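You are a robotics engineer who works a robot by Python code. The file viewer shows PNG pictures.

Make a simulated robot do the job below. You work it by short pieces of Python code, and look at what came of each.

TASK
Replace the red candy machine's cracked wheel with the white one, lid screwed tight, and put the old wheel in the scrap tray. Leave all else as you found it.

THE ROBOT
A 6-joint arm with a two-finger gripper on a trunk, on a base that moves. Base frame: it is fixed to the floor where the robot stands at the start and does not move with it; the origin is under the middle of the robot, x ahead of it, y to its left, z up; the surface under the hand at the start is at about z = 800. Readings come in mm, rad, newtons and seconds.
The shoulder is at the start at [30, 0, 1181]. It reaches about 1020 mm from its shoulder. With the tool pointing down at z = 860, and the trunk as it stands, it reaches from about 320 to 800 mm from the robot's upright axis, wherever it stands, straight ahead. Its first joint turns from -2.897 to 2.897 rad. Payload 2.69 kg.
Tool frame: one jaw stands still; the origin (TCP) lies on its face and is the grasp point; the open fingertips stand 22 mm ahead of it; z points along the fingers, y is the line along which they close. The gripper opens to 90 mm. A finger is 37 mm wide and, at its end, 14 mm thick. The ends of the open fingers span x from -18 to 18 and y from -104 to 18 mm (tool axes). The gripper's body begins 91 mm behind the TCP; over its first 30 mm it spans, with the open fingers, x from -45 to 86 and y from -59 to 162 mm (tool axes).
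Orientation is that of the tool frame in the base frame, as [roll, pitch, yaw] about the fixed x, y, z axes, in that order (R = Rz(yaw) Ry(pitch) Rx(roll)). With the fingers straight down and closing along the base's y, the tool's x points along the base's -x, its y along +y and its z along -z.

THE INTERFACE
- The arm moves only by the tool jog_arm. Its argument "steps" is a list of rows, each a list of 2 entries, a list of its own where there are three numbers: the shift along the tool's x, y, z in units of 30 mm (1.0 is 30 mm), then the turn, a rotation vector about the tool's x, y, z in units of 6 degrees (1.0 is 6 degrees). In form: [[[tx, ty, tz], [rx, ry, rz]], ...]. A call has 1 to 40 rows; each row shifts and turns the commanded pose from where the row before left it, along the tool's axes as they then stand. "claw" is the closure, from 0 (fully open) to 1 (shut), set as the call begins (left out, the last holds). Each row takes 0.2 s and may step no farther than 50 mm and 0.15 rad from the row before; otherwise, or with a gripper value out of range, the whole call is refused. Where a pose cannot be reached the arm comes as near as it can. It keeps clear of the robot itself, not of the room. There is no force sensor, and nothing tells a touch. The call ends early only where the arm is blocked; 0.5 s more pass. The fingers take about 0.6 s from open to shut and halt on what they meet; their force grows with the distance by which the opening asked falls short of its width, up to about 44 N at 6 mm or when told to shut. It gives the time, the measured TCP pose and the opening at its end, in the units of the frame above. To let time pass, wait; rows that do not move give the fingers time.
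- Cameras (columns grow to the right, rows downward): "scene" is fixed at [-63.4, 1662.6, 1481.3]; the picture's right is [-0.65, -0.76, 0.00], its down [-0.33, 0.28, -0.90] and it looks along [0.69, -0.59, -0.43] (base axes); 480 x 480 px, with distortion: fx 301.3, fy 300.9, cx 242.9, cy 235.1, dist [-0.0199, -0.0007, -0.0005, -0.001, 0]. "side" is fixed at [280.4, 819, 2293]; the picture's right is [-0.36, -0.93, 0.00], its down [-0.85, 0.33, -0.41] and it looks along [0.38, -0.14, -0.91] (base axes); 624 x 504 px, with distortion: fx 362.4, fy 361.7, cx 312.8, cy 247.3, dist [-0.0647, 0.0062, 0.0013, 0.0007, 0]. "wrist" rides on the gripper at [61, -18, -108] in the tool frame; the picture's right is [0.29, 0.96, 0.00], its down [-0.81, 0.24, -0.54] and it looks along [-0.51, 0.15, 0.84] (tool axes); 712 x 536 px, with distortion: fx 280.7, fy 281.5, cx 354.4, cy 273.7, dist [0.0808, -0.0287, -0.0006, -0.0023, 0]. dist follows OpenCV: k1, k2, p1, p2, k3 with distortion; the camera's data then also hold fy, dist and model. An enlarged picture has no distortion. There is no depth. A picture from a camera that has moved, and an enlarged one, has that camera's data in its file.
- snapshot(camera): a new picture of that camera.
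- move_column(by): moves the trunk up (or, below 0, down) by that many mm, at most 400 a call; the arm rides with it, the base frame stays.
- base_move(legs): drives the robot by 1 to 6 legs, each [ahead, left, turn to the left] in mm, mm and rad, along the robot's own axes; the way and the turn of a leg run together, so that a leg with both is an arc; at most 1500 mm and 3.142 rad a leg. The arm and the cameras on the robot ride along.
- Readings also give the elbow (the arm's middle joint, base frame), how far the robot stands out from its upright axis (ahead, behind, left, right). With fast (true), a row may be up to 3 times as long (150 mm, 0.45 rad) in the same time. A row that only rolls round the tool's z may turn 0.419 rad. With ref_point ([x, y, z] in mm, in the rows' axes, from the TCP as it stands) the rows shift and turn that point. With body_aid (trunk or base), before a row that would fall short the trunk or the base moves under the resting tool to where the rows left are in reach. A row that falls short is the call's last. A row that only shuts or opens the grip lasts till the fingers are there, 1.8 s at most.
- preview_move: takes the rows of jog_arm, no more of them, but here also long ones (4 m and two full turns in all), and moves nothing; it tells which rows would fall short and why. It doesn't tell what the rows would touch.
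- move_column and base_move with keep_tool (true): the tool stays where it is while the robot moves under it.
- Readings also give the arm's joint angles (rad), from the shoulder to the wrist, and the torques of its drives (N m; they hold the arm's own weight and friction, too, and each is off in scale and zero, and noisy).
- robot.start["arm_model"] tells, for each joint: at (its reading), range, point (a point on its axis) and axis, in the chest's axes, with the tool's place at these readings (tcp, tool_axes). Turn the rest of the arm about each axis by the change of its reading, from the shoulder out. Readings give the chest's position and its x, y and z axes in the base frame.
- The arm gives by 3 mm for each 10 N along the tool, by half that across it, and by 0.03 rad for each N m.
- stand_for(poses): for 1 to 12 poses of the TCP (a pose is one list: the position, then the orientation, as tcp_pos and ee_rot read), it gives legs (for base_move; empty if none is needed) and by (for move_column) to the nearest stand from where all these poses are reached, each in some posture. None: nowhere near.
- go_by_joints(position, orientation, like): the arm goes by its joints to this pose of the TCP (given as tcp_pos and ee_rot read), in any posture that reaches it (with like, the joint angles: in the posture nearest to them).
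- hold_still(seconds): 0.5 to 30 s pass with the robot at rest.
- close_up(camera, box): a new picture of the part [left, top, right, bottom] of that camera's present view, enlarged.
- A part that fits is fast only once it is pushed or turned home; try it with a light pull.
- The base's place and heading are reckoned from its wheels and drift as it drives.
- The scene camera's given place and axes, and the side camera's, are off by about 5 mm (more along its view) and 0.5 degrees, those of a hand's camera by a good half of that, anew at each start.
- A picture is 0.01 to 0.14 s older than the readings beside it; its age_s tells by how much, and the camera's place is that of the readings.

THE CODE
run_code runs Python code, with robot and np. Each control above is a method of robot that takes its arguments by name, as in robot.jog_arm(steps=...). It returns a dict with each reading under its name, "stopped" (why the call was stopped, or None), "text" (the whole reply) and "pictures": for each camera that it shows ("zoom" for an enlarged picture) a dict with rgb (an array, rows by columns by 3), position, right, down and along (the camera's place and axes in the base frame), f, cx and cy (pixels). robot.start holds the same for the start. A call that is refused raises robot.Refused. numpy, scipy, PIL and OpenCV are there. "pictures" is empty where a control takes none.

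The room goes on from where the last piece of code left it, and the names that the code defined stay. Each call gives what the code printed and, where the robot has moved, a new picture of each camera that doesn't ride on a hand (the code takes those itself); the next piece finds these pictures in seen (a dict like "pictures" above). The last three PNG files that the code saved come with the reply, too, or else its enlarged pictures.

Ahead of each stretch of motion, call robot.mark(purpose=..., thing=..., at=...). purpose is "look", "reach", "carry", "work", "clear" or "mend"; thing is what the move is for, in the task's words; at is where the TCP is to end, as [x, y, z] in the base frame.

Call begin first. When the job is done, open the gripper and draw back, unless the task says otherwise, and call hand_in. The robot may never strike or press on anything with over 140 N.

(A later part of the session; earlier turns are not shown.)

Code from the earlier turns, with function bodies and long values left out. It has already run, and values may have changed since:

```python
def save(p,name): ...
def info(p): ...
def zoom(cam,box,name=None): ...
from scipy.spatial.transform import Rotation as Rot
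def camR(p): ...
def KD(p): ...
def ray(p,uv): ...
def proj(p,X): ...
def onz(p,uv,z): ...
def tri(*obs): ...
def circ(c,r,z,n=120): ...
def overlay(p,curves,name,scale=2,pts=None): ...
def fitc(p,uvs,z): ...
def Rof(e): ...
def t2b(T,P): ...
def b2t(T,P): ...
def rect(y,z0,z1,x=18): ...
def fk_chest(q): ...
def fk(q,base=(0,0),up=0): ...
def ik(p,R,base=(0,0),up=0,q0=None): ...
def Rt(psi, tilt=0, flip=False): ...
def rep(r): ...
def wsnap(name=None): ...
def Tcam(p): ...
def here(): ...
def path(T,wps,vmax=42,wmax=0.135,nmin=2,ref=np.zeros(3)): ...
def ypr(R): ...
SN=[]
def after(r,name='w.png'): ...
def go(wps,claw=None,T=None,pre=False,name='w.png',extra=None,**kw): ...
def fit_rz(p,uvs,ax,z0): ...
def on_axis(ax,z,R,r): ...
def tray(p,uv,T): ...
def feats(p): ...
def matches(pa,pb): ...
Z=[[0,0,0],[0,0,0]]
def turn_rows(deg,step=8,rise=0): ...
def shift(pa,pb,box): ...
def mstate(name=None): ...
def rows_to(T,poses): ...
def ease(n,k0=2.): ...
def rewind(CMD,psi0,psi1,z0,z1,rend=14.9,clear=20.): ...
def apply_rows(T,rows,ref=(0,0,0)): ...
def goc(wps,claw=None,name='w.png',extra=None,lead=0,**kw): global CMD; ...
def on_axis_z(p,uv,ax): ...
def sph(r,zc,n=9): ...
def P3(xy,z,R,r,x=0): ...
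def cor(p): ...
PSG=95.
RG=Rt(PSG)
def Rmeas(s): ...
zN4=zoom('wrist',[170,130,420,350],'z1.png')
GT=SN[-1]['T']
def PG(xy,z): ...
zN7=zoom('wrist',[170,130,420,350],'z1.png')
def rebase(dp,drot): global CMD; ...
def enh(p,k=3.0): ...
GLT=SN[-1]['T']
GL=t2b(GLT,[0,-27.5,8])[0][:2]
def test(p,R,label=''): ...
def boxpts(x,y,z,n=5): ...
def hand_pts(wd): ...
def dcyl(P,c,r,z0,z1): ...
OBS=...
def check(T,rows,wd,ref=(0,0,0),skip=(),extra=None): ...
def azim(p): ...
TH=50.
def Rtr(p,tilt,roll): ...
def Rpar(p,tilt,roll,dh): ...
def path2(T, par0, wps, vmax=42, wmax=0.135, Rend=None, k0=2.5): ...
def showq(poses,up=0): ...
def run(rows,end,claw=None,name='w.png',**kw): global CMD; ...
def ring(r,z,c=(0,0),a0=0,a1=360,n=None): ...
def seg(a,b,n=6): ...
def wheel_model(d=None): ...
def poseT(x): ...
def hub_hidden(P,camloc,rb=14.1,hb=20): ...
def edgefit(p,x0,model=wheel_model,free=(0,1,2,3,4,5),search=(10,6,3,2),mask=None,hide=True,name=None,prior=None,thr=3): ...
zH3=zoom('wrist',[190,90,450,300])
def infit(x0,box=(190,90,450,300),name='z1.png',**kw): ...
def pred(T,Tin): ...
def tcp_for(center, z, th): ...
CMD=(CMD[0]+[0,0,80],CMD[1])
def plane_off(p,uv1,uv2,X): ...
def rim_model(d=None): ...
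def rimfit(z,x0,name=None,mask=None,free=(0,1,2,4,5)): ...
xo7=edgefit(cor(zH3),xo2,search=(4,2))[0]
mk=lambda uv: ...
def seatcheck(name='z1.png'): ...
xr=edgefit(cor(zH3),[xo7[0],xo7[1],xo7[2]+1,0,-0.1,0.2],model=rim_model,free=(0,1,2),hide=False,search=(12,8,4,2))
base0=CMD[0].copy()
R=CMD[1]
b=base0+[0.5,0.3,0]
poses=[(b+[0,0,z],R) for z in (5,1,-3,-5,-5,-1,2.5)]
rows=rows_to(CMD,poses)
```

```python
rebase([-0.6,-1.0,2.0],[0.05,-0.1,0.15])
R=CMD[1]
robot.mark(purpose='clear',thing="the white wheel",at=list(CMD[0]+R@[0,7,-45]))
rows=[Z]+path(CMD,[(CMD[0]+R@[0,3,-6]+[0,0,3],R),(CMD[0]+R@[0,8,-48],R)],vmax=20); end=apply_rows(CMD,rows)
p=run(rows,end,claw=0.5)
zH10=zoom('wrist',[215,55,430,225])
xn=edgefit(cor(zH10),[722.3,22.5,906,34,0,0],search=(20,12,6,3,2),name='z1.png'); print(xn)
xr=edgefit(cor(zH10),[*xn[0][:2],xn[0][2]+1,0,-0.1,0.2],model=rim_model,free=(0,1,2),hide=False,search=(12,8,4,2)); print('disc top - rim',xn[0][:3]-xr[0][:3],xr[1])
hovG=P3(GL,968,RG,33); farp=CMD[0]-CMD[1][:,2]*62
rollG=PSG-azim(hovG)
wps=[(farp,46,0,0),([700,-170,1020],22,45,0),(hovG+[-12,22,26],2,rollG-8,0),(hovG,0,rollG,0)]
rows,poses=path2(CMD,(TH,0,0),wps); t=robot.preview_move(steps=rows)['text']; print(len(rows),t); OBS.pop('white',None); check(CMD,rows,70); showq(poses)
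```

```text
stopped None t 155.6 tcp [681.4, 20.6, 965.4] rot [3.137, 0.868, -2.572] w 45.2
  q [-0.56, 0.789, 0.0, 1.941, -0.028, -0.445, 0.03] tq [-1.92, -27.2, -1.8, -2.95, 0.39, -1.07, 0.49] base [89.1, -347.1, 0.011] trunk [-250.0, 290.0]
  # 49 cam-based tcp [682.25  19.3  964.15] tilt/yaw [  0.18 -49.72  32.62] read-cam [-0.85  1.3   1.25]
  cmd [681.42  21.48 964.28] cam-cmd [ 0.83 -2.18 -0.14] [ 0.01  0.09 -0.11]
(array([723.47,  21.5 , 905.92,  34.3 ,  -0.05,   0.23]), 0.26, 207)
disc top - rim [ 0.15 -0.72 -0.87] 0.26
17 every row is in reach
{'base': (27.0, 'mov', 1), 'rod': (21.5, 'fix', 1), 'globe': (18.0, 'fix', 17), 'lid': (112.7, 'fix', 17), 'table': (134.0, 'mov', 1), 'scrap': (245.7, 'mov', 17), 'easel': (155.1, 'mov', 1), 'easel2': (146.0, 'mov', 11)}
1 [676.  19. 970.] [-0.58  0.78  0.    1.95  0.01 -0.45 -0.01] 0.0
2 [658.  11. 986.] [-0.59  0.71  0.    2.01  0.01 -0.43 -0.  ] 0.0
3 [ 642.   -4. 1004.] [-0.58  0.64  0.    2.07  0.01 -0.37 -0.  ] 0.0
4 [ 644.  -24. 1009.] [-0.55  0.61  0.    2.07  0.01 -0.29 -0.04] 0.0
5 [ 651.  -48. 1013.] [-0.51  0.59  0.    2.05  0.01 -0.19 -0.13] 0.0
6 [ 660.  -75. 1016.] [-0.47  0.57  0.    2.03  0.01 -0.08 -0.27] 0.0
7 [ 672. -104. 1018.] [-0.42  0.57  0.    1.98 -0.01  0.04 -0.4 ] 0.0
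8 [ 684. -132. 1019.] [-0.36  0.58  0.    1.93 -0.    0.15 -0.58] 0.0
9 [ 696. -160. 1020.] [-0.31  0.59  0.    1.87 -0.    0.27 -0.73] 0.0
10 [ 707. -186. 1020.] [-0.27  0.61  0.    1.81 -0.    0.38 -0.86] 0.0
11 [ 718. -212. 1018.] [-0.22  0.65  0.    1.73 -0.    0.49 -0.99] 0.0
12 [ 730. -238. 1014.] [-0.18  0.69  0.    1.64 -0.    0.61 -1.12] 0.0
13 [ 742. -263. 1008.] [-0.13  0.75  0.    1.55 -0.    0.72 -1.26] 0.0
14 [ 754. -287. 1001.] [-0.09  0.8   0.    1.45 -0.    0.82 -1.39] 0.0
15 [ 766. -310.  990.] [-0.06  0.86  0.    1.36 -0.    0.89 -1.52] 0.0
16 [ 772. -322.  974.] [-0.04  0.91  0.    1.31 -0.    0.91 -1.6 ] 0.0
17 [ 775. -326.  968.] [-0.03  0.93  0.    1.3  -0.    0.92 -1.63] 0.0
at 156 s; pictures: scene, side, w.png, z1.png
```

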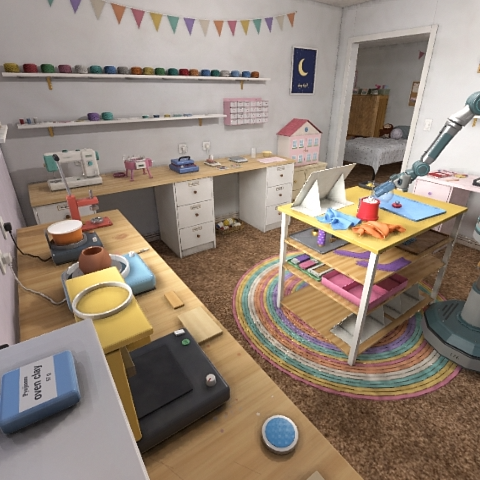

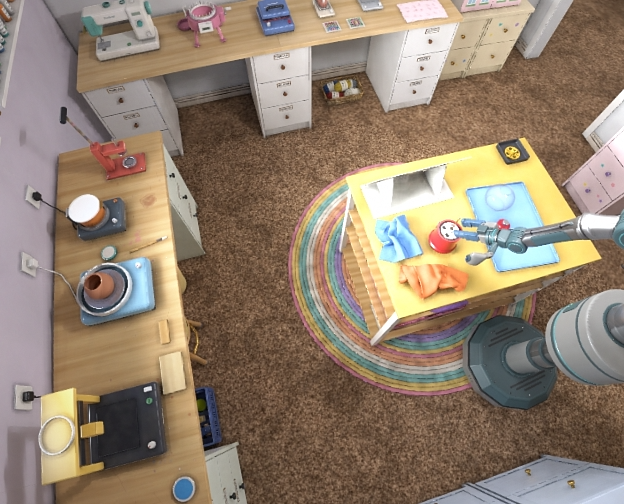

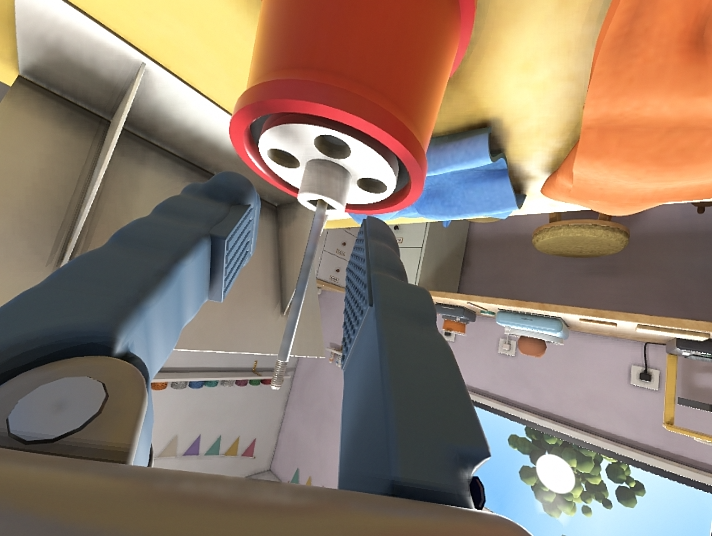

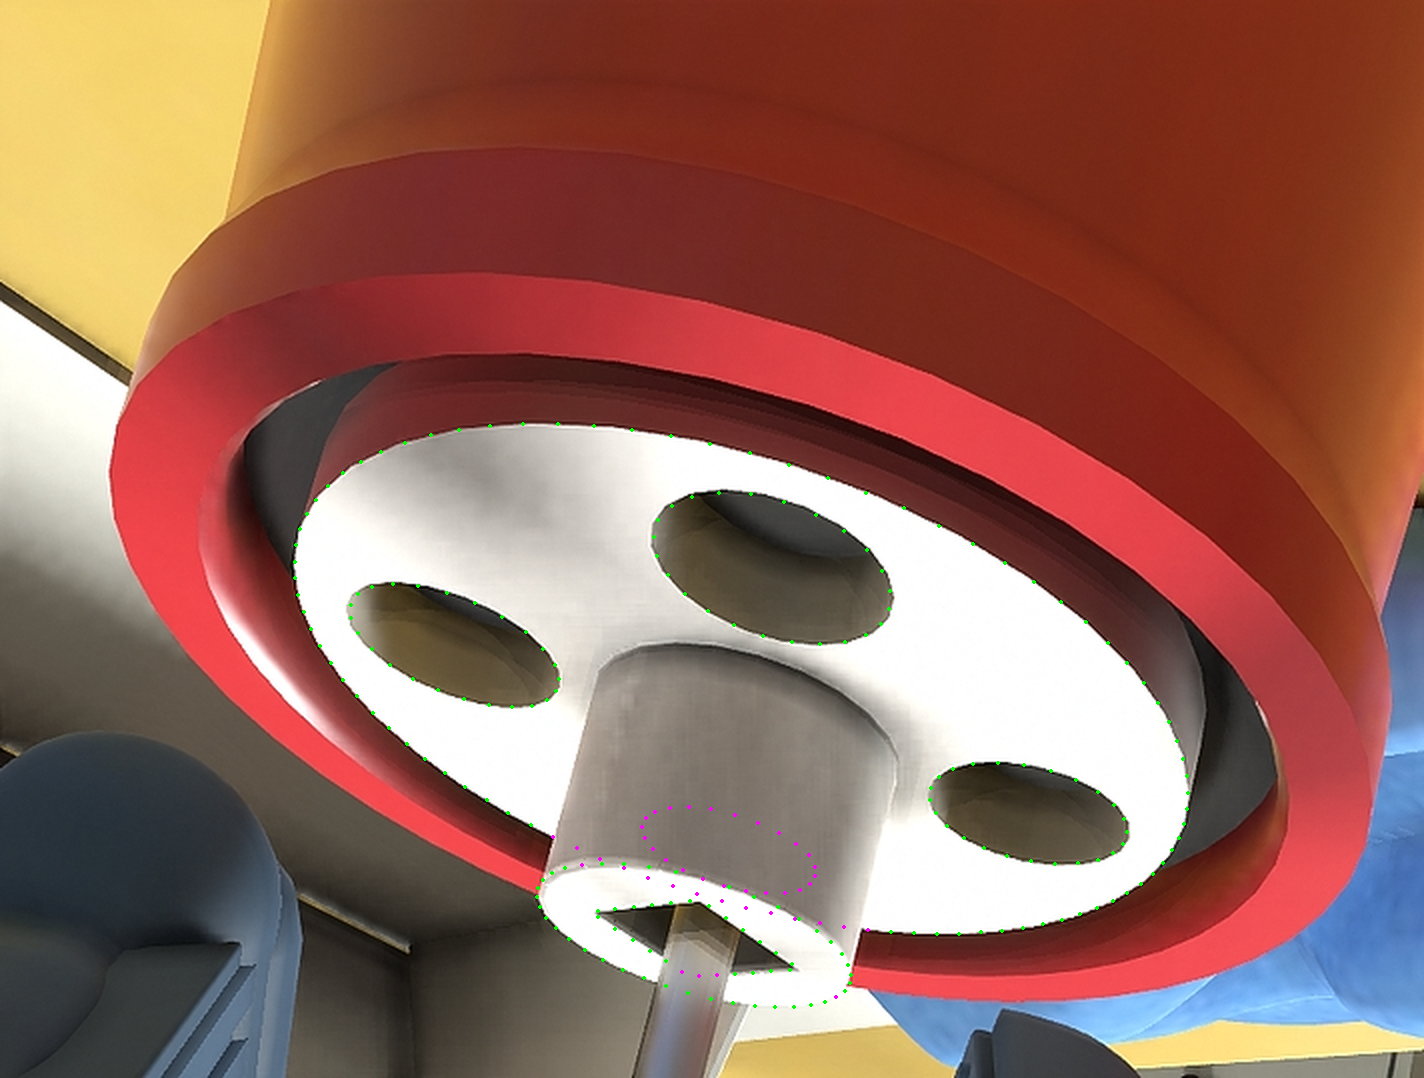

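```python
rebase([0.3,-1.3,0.3],[0,0.05,-0.05])
RGd=RG@Rot.from_euler('x',-1.5,degrees=True).as_matrix()
rows,poses=path2(CMD,(TH,0,0),wps,Rend=RGd); t=robot.preview_move(steps=rows)['text']; assert 'every row' in t
robot.mark(purpose='reach',thing="the glass globe's neck",at=list(GLT[0]))
p=run(rows,poses[-1],claw=0.22)
zN8=zoom('wrist',[215,90,390,285]); save(enh(zN8),'z2.png')
def neck_model():
    parts=[ring(27.6,0,n=70),ring(24.8,0,n=70)]; return np.vstack([p[0] for p in parts]),np.vstack([p[1] for p in parts])
xg=edgefit(enh(cor(zN8)),[*GL,927.6,0,0,0],model=neck_model,free=(0,1),hide=False,search=(12,6,3),name='z1.png',thr=1); print(xg,b2t(SN[-1]['T'],xg[0][:3]))
```

```text
stopped None t 159.4 tcp [773.6, -327.6, 967.0] rot [3.114, 0.0, -1.485] w 70.4
  q [-0.028, 0.942, 0.0, 1.271, -0.002, 0.972, -1.621] tq [-2.4, -31.51, -2.03, -5.63, 0.45, 0.26, 0.35] base [89.1, -347.1, 0.011] trunk [-250.0, 290.0]
  # 50 cam-based tcp [ 773.03 -327.74  966.93] tilt/yaw [ 1.71  0.06 94.84] read-cam [0.57 0.14 0.07]
  cmd [ 774.68 -326.19  968.  ] cam-cmd [-1.64 -1.56 -1.07] [-0.08  0.2  -0.16]
(array([ 807.37, -322.64,  927.6 ,    0.  ,    0.  ,    0.  ]), 0.27, 140) [[ -2.24 -35.8   38.28]]
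at 159 s; pictures: scene, side, w.png, z2.png, z1.png
```

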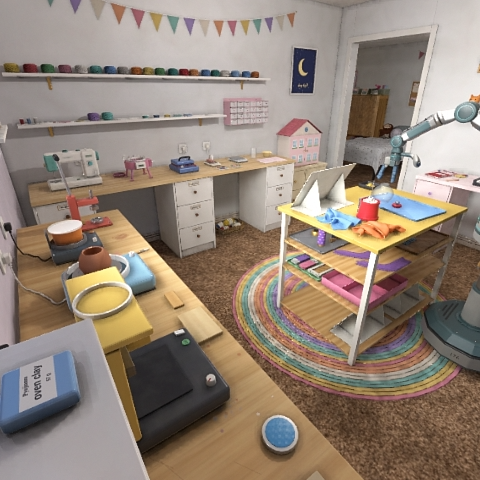

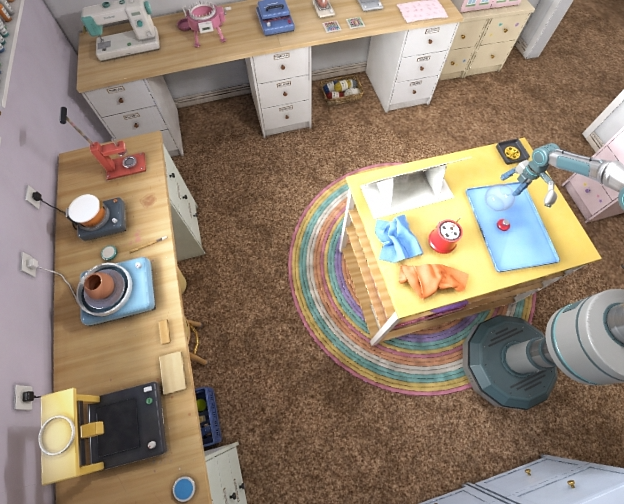

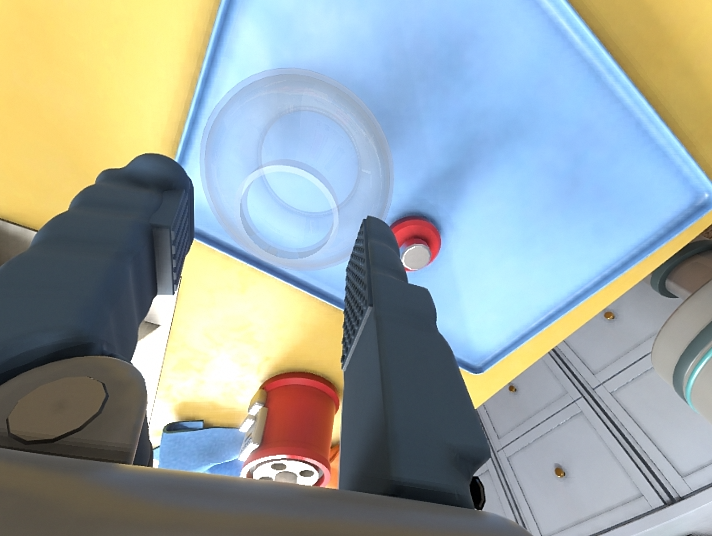

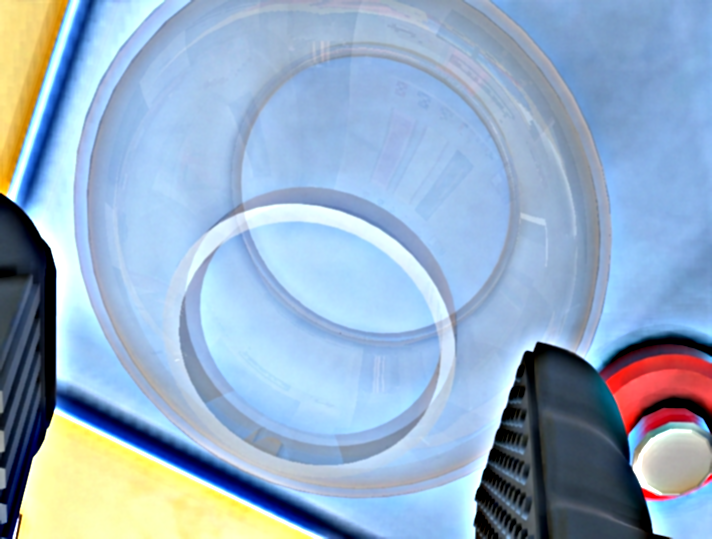

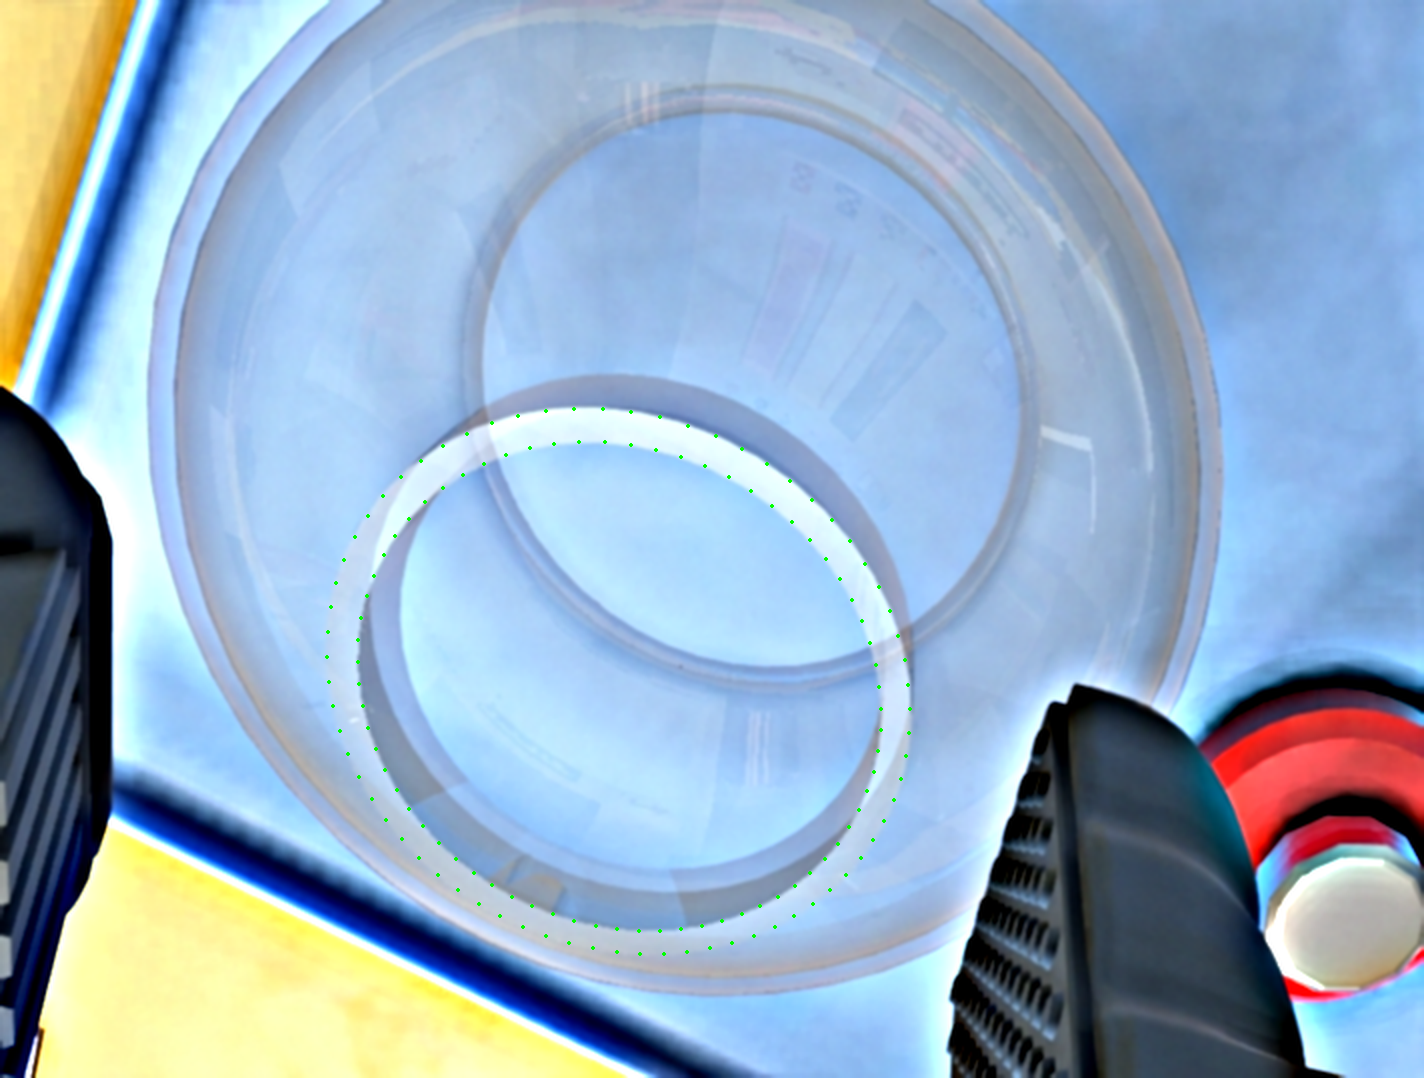

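```python
T26=SN[26]['T']; c26=t2b(T26,[0,-27,8])[0]
xg0=edgefit(enh(cor(zN7)),[*c26,0,0,0],model=neck_model,free=(0,1,2),hide=False,search=(10,6,3),thr=1,mask=lambda uv:(uv[:,0]>205)&(uv[:,0]<490)); print('earlier grip',xg0[1],b2t(T26,xg0[0][:3]))
xg1=edgefit(enh(cor(zN8)),xg[0],model=neck_model,free=(0,1,2),hide=False,search=(4,3),thr=1); nk=b2t(SN[-1]['T'],xg1[0][:3])[0]; print(xg1,nk)
want=b2t(T26,xg0[0][:3])[0]+[0,-0.6,0]; d=nk-want; print(d)
rebase([-1.3,-1.4,-1.0],[-0.05,0.1,-0.1]); R=CMD[1]
p=goc([(CMD[0]+R@(d*[1,0.65,0.72]),R),(CMD[0]+R@d,R)],vmax=10)
zN9=zoom('wrist',[170,130,420,350]); T=SN[-1]['T']
xg2=edgefit(enh(cor(zN9)),xg1[0],model=neck_model,free=(0,1,2),hide=False,search=(10,6,3),thr=1,mask=lambda uv:(uv[:,0]<490),name='z1.png'); print(xg2,b2t(T,xg2[0][:3]))
zk=zoom('scene',[368,176,400,208],'z2.png')
```

```text
earlier grip 0.41 [[ -0.47 -27.13   7.41]]
(array([ 807.36, -322.68,  927.7 ,    0.  ,    0.  ,    0.  ]), 0.27, 140) [ -2.2  -35.79  38.17]
[-1.73 -8.06 30.76]
6 rows; every row is in reach
stopped None t 161.5 tcp [780.4, -323.4, 938.8] rot [3.11, 0.002, -1.486] w 70.4
  q [-0.035, 1.007, 0.0, 1.229, 0.0, 0.949, -1.616] tq [-2.32, -31.96, -1.79, -5.19, 0.3, 0.14, 0.46] base [89.1, -347.1, 0.011] trunk [-250.0, 290.0]
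  # 51 cam-based tcp [ 780.59 -322.96  937.26] tilt/yaw [ 1.78 -0.04 95.02] read-cam [-0.19 -0.44  1.54]
  cmd [ 780.4  -325.27  936.03] cam-cmd [0.19 2.31 1.23] [0.06 0.18 0.12]
(array([ 807.87, -322.49,  927.92,    0.  ,    0.  ,    0.  ]), 0.44, 131) [[  1.92 -27.49   8.48]]
at 162 s; pictures: scene, side, w.png, z1.png, z2.png
```

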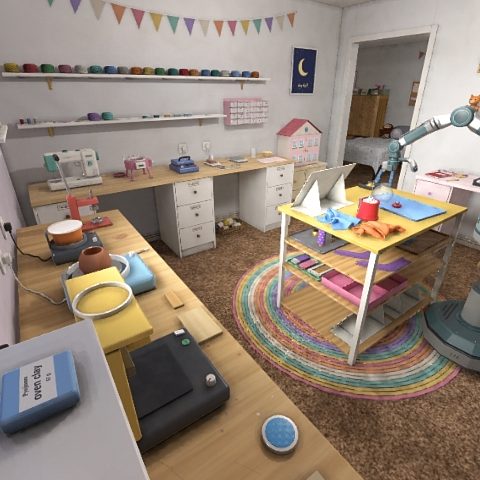

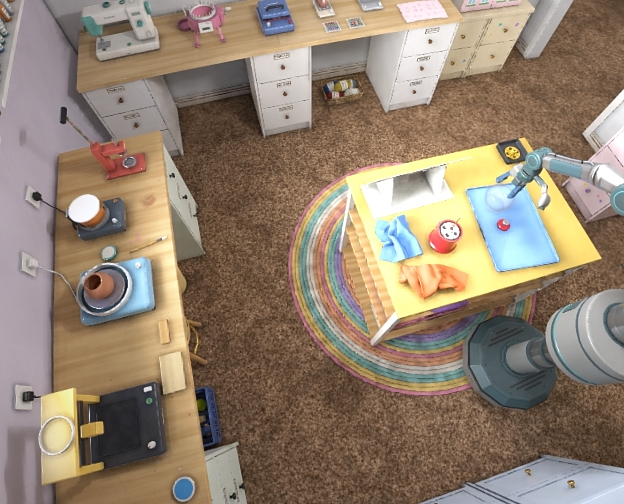

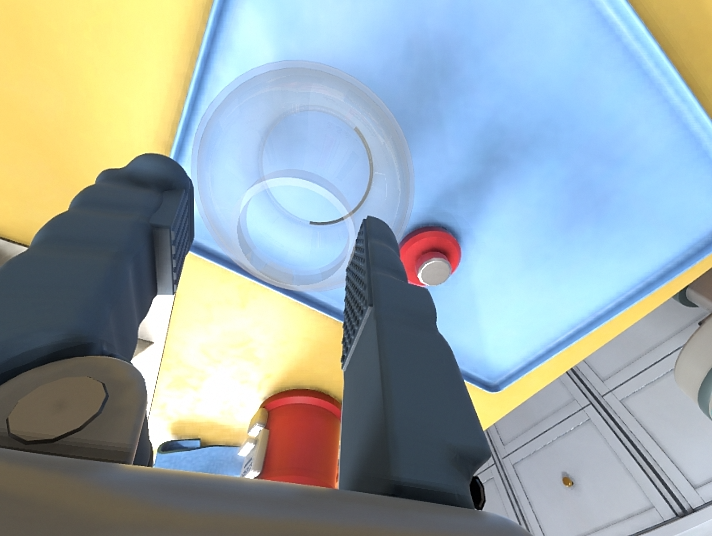

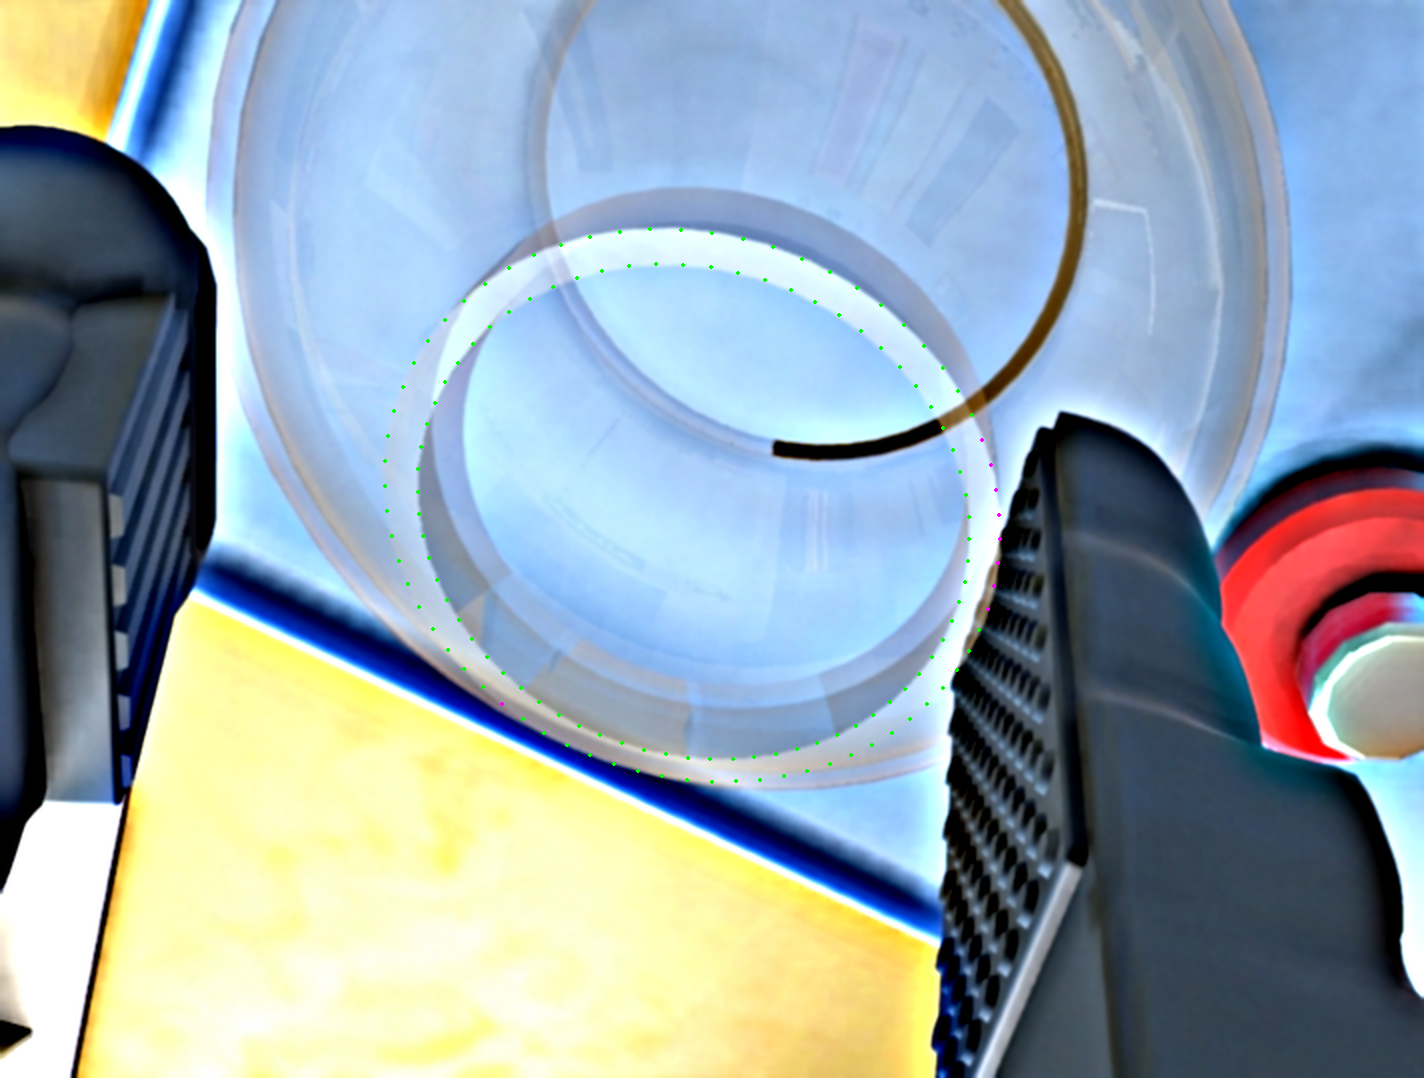

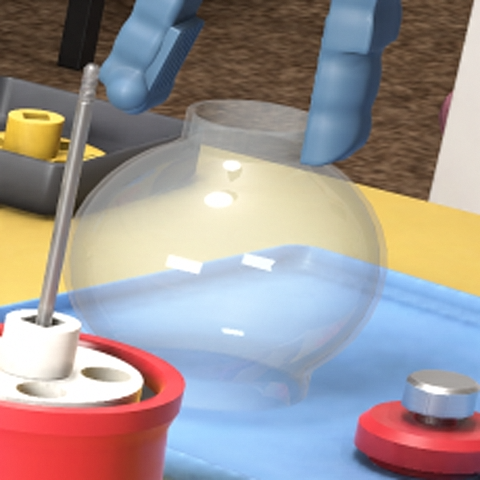

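```python
R=CMD[1]
rows=[[[1.8/30,0,1.3/30],[0,0,0]]]; r=robot.jog_arm(steps=rows); CMD=apply_rows(CMD,rows)
robot.mark(purpose='carry',thing="the glass globe, back onto the machine",at=list(GT[0]))
rows=[Z]+path(CMD,[(CMD[0]+[0,0,26],R)],vmax=9); p=run(rows,apply_rows(CMD,rows),claw=0.455)
def neckfit(name='z1.png',x0=None):
    z=zoom('wrist',[170,80,420,330]); T=SN[-1]['T']
    x=edgefit(enh(cor(z)),[*t2b(T,[0,-27.2,7.5])[0],0,0,0],model=neck_model,free=(0,1,2),hide=False,search=(8,5,3),thr=1,mask=lambda uv:(uv[:,0]>228)&(uv[:,0]<470),name=name); print('neck in tool',b2t(T,x[0][:3]),x[1]); return z,x[0]
zN10,xn10=neckfit(); zk=zoom('scene',[368,172,404,208],'z2.png')
```

```text
stopped None t 164.0 tcp [780.3, -324.8, 960.7] rot [3.11, 0.001, -1.485] w 55.3
  q [-0.031, 0.97, 0.0, 1.229, 0.0, 0.986, -1.62] tq [-2.36, -32.76, -1.99, -5.84, 0.38, 0.23, 0.43] base [89.1, -347.1, 0.011] trunk [-250.0, 290.0]
  # 52 cam-based tcp [ 782.35 -324.38  961.69] tilt/yaw [ 1.64 -0.12 95.  ] read-cam [-2.05 -0.42 -0.99]
  cmd [ 780.52 -327.07  960.73] cam-cmd [1.83 2.69 0.97] [0.15 0.05 0.1 ]
neck in tool [[  0.35 -27.19   7.26]] 0.28
at 164 s; pictures: scene, side, w.png, z1.png, z2.png
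```

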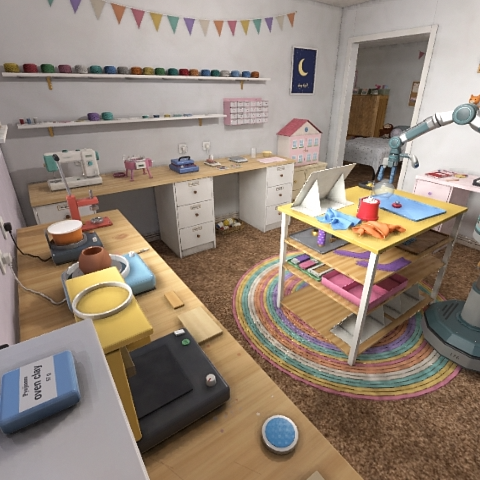

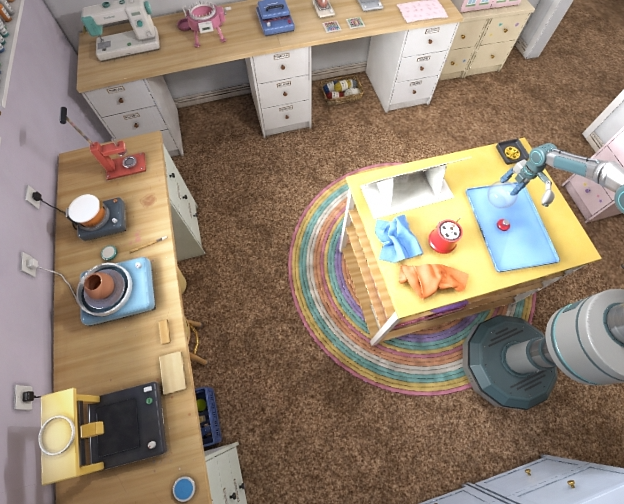

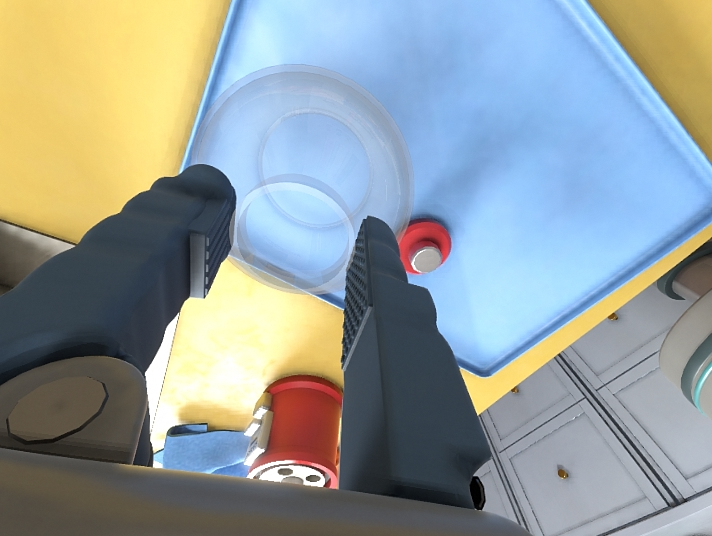

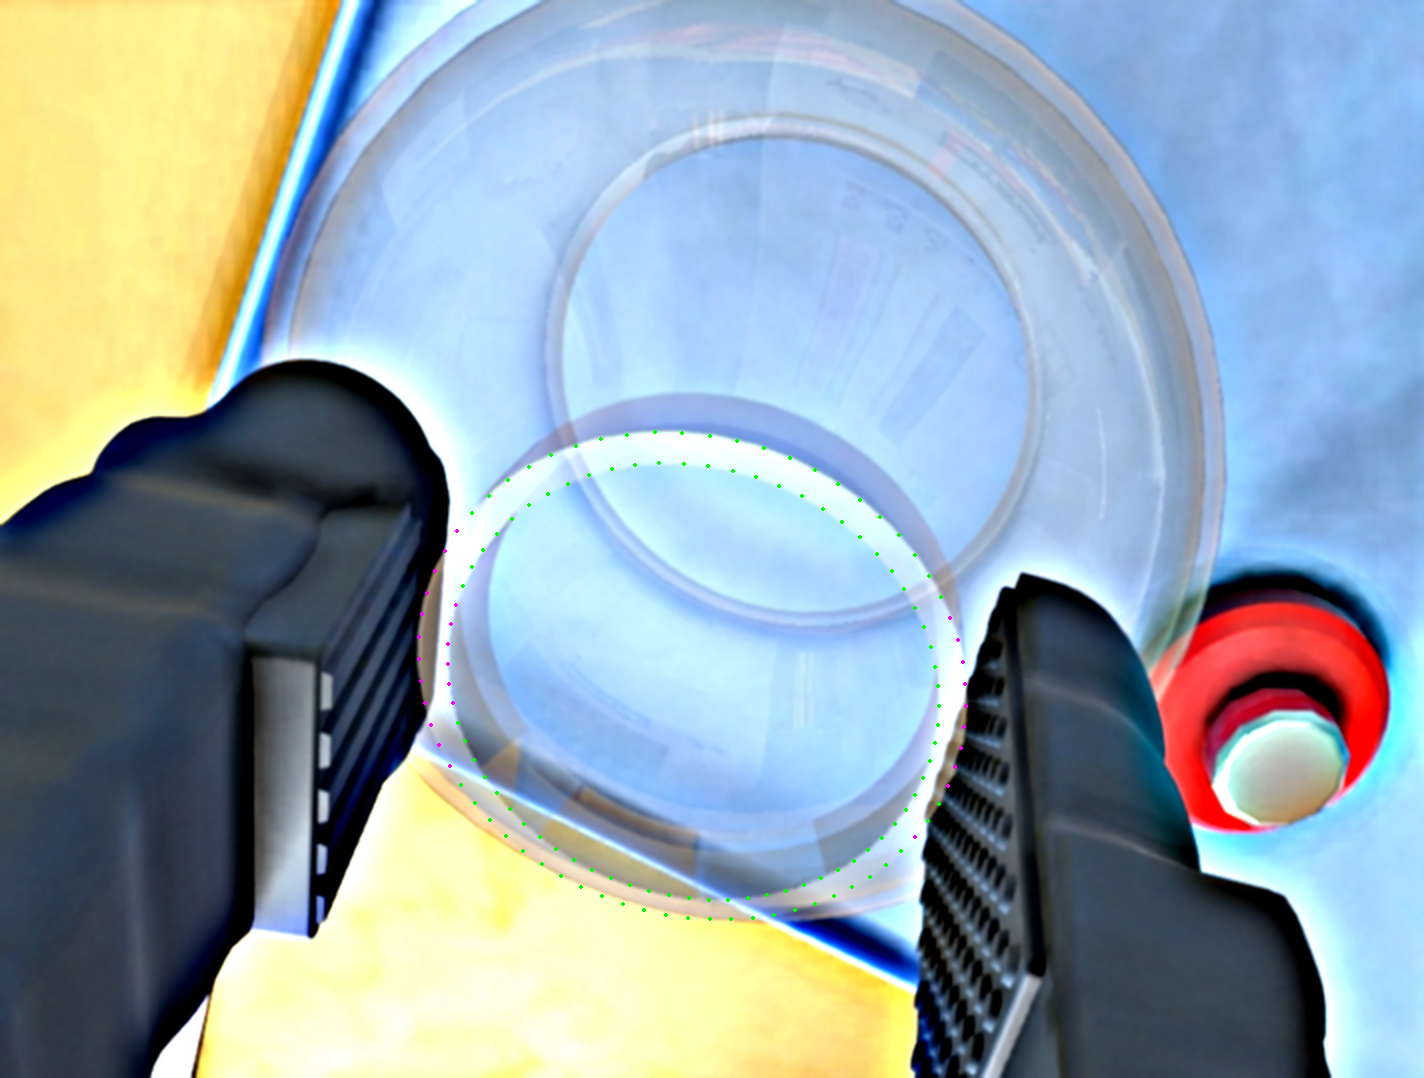

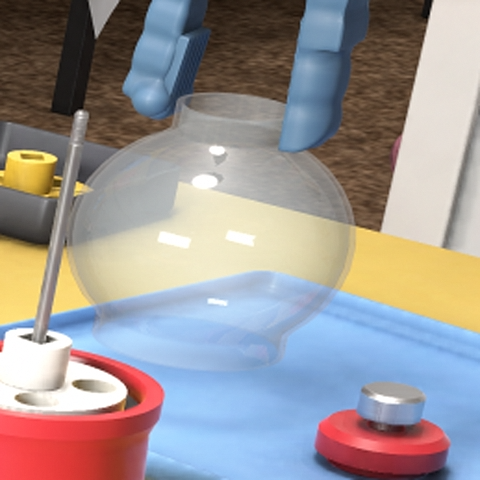

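```python
T=SN[-1]['T']
pts=np.array([(563,365),(580,280),(630,195),(700,150),(780,138),(870,160),(960,225),(1015,310),(1030,400),(1010,490),(950,570),(870,605),(800,611),(700,585),(620,525),(575,440)])/2-0.5
cf,e=fitc(cor(zN10),pts,xn10[2]-124.7); print('foot inner ring',cf,e,'neck',xn10[:3])
footT=b2t(T,[cf[0],cf[1],xn10[2]-124.7])[0]; neckT=b2t(T,xn10[:3])[0]; print(footT,neckT)
rebase([1.0,2.3,0.6],[0.1,0.05,0.1]); R=CMD[1]
def PF(xy,zfoot): return np.array([xy[0],xy[1],zfoot])-R@footT
AX=np.array([722.6,22.0])
wps=[(PF((800,-296),900),R),(PF((748,-95),1046),R),(PF(AX+[2,-8],1051),R),(PF(AX,1015),R),(PF(AX,922),R)]
rows=path(CMD,wps,vmax=30)
gp=t2b((footT,R.T),np.vstack([circ((0,0),46,0,24),circ((0,0),67.5,55,24),circ((0,0),60,25,24)]))
check(CMD,rows[:-7],55,extra=dict(globe=gp),skip=('globe','table'))
p=goc(wps,vmax=30)
zN11,xn11=neckfit(None); zR=zoom('wrist',[240,75,400,245],'z1.png'); zk=zoom('scene',[354,176,390,212],'z2.png')
```

```text
foot inner ring [ 809.07 -321.83   42.99] 0.8620911874249515 neck [ 809.24 -322.36  953.66]
[  0.06 -30.63 131.91] [  0.35 -27.19   7.26]
{'base': (136.0, 'globe', 14), 'rod': (20.2, 'globe', 16), 'lid': (37.4, 'globe', 1), 'scrap': (206.5, 'globe', 1), 'easel': (107.4, 'globe', 15), 'easel2': (93.1, 'globe', 12)}
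24 rows; every row is in reach
stopped None t 169.2 tcp [694.4, 19.5, 1055.2] rot [3.111, -0.001, -1.484] w 54.7
  q [-0.545, 0.904, 0.0, 1.087, 0.024, 1.187, -1.115] tq [-2.46, -32.41, -2.02, -6.62, 0.43, 0.26, 0.44] base [89.1, -347.1, 0.011] trunk [-250.0, 290.0]
  # 53 cam-based tcp [ 694.71   18.66 1054.88] tilt/yaw [ 1.61 -0.11 94.91] read-cam [-0.31  0.84  0.32]
  cmd [ 695.88   19.58 1054.74] cam-cmd [-1.17 -0.92  0.14] [ 0.05 -0.03 -0.09]
neck in tool [[  0.38 -27.13   7.2 ]] 0.26
at 169 s; pictures: scene, side, w.png, z1.png, z2.png
```

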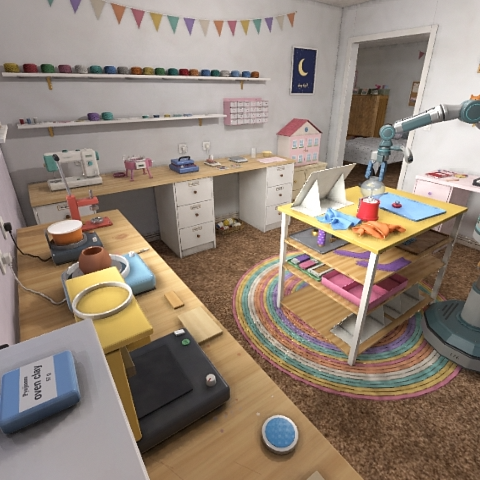

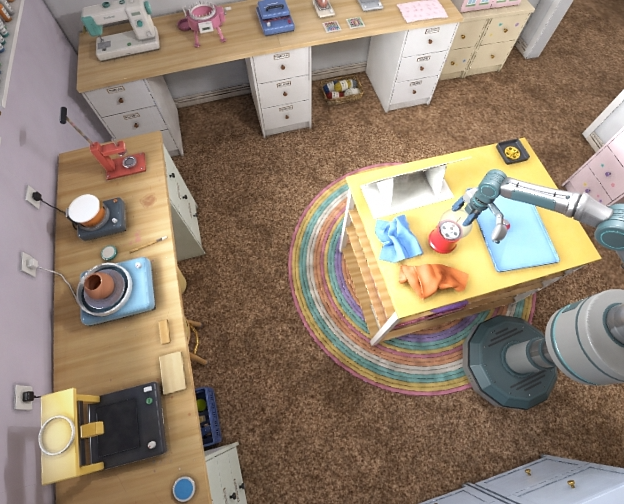

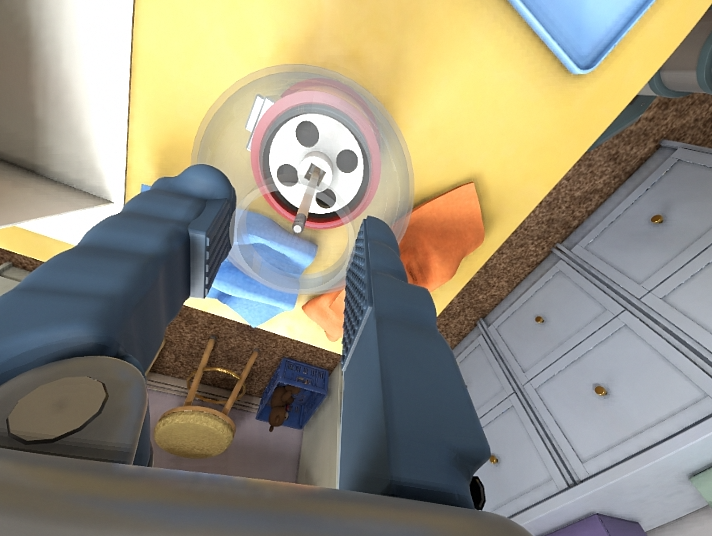

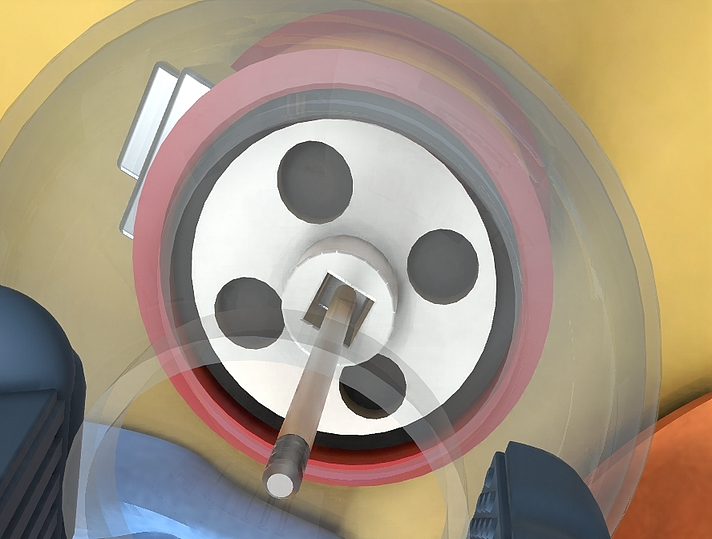

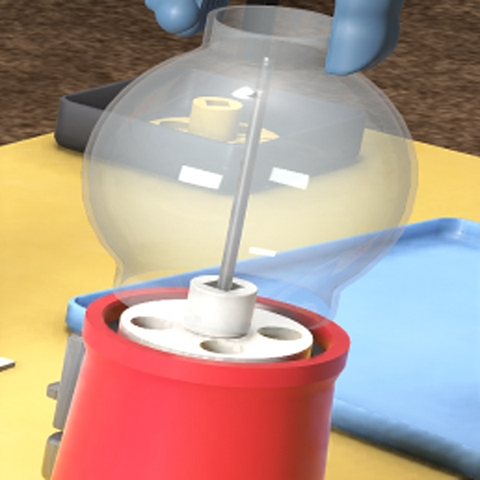

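```python
T=SN[-1]['T']
xw=edgefit(cor(zR),[722.3,21,906.3,34.2,0,0],free=(0,1,2,3),search=(14,8,4,2)); print(xw)
xr=edgefit(cor(zR),[*xw[0][:2],xw[0][2]+1,0,0,0],model=rim_model,free=(0,1,2),hide=False,search=(6,3,2)); print(xr)
f=t2b(T,footT)[0]; nk=t2b(T,neckT)[0]; print('foot',f,'neck',nk,'rod top',onz(cor(zR),(279.5,485),1030))
overlay(enh(cor(zR)),[circ(f,43,f[2]),circ(f,46,f[2]),circ(xr[0],48,xr[0][2])],'z1.png')
```

```text
(array([722.96,  19.72, 906.99,  34.13,   0.  ,   0.  ]), 0.3, 223)
(array([722.6 ,  20.35, 907.6 ,   0.  ,   0.  ,   0.  ]), 0.29, 237)
foot [721.5   21.16 922.16] neck [ 721.61   20.64 1046.86] rod top [ 722.58   20.54 1030.  ]
at 169 s; pictures: z1.png
```

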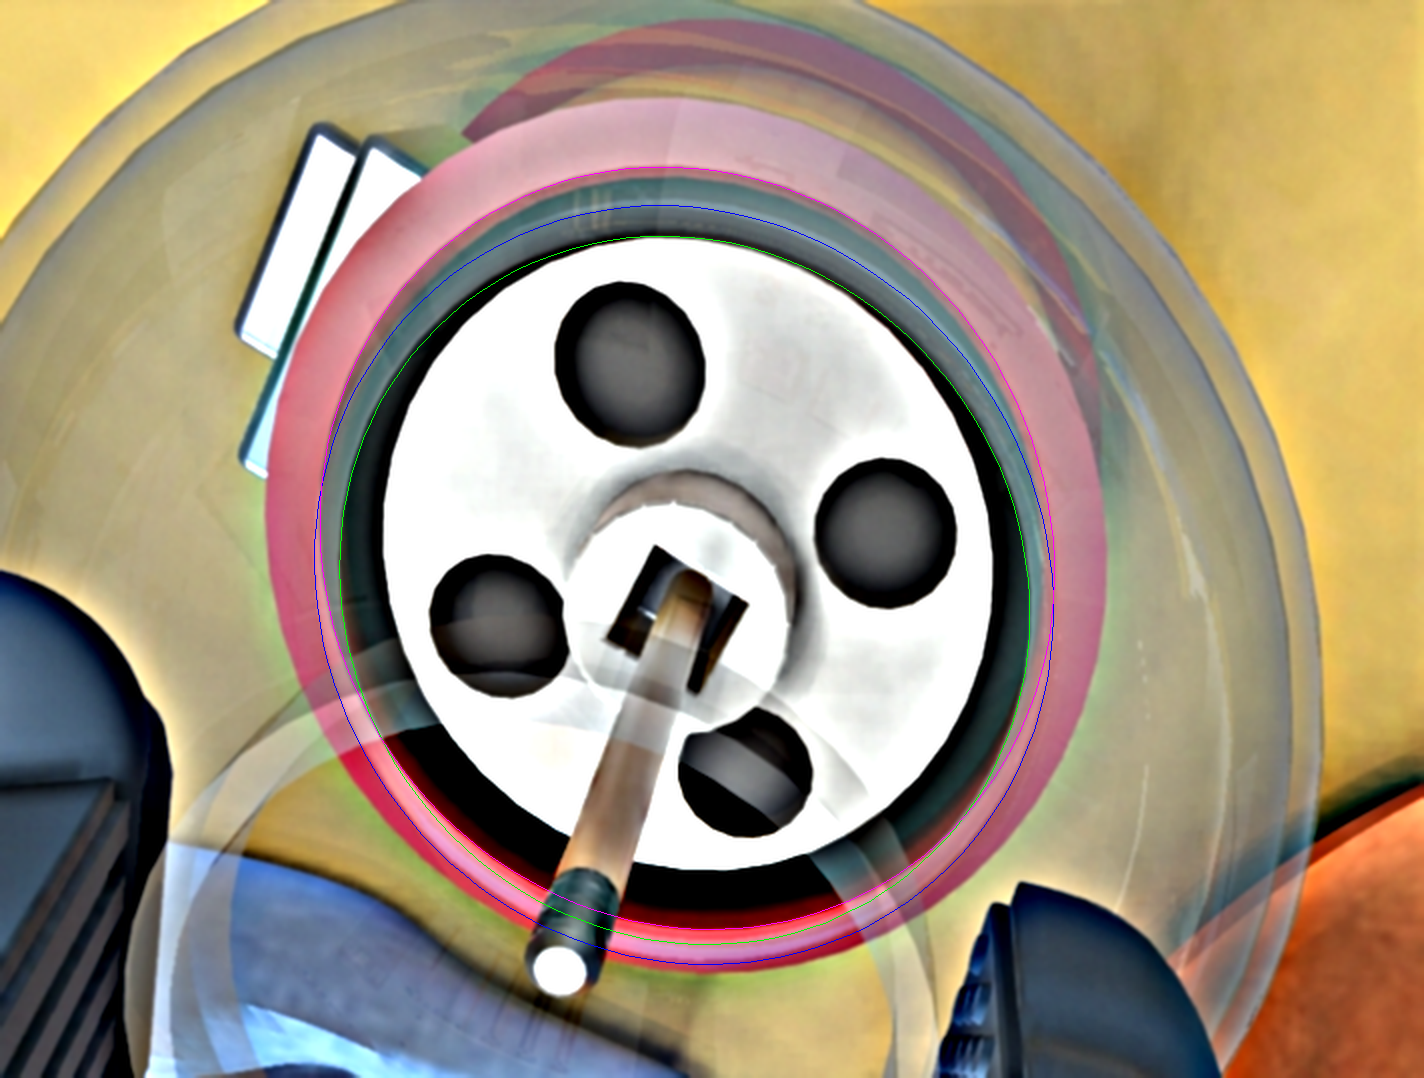

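```python
c=np.array([1.1,-0.7,0]); R=CMD[1]
p=goc([(CMD[0]+c+[0,0,-8],R),(CMD[0]+c+[0,0,-26.5],R)],vmax=5)
zN12,xn12=neckfit(None); zR2=zoom('wrist',[235,75,405,265],'z1.png'); T=SN[-1]['T']
xw=edgefit(cor(zR2),[722.6,20.3,906.8,34.2,0,0],free=(0,1,2,3),search=(14,8,4,2)); print(xw)
print('foot',t2b(T,footT)[0],'neck',xn12[:3],'neck above disc',xn12[2]-xw[0][2])
# the same measure before the globe was first lifted
T23=SN[23]['T']; a=edgefit(enh(cor(zN4)),[722.3,20.1,1023.7,0,0,0],model=neck_model,free=(0,1,2),hide=False,search=(8,5,3),thr=1); b=edgefit(cor(zN4),[722.3,20.1,906.5,34.2,0,0],free=(0,1,2,3),search=(8,4,2)); print('at first',a[0][:3]-b[0][:3],a[1])
mstate('z2.png')
```

```text
8 rows; every row is in reach
stopped None t 170.9 tcp [694.7, 19.3, 1032.6] rot [3.109, 0.001, -1.485] w 54.7
  q [-0.543, 0.937, 0.0, 1.087, 0.026, 1.157, -1.117] tq [-2.02, -26.9, -1.83, -3.75, 0.19, -1.04, 0.5] base [89.1, -347.1, 0.011] trunk [-250.0, 290.0]
  # 54 cam-based tcp [ 695.02   19.16 1031.57] tilt/yaw [ 1.83 -0.12 94.88] read-cam [-0.32  0.14  1.03]
  cmd [ 696.98   18.88 1028.24] cam-cmd [-1.95  0.28  3.33] [ 0.04  0.19 -0.12]
neck in tool [[  0.38 -27.12   7.23]] 0.26
(array([721.24,  20.71, 905.88,  34.18,   0.  ,   0.  ]), 0.33, 225)
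foot [721.31  21.62 898.75] neck [ 721.83   21.09 1023.48] neck above disc 117.60303796002131
at first [  0.96  -0.21 117.77] 0.25
{'footL': ((0.11), (0.07)), 'footR': ((0.39), (-0.17)), 'coin': ((-0.26), (0.42)), 'wheel': ((0.4), (-0.29)), 'lidR': ((9.93), (-12.0)), 'lidL': ((-0.2), (12.0)), 'globeR': ((-0.64), (0.11)), 'tray': ((-0.26), (-0.09))}
at 171 s; pictures: scene, side, w.png, z1.png, z2.png
```

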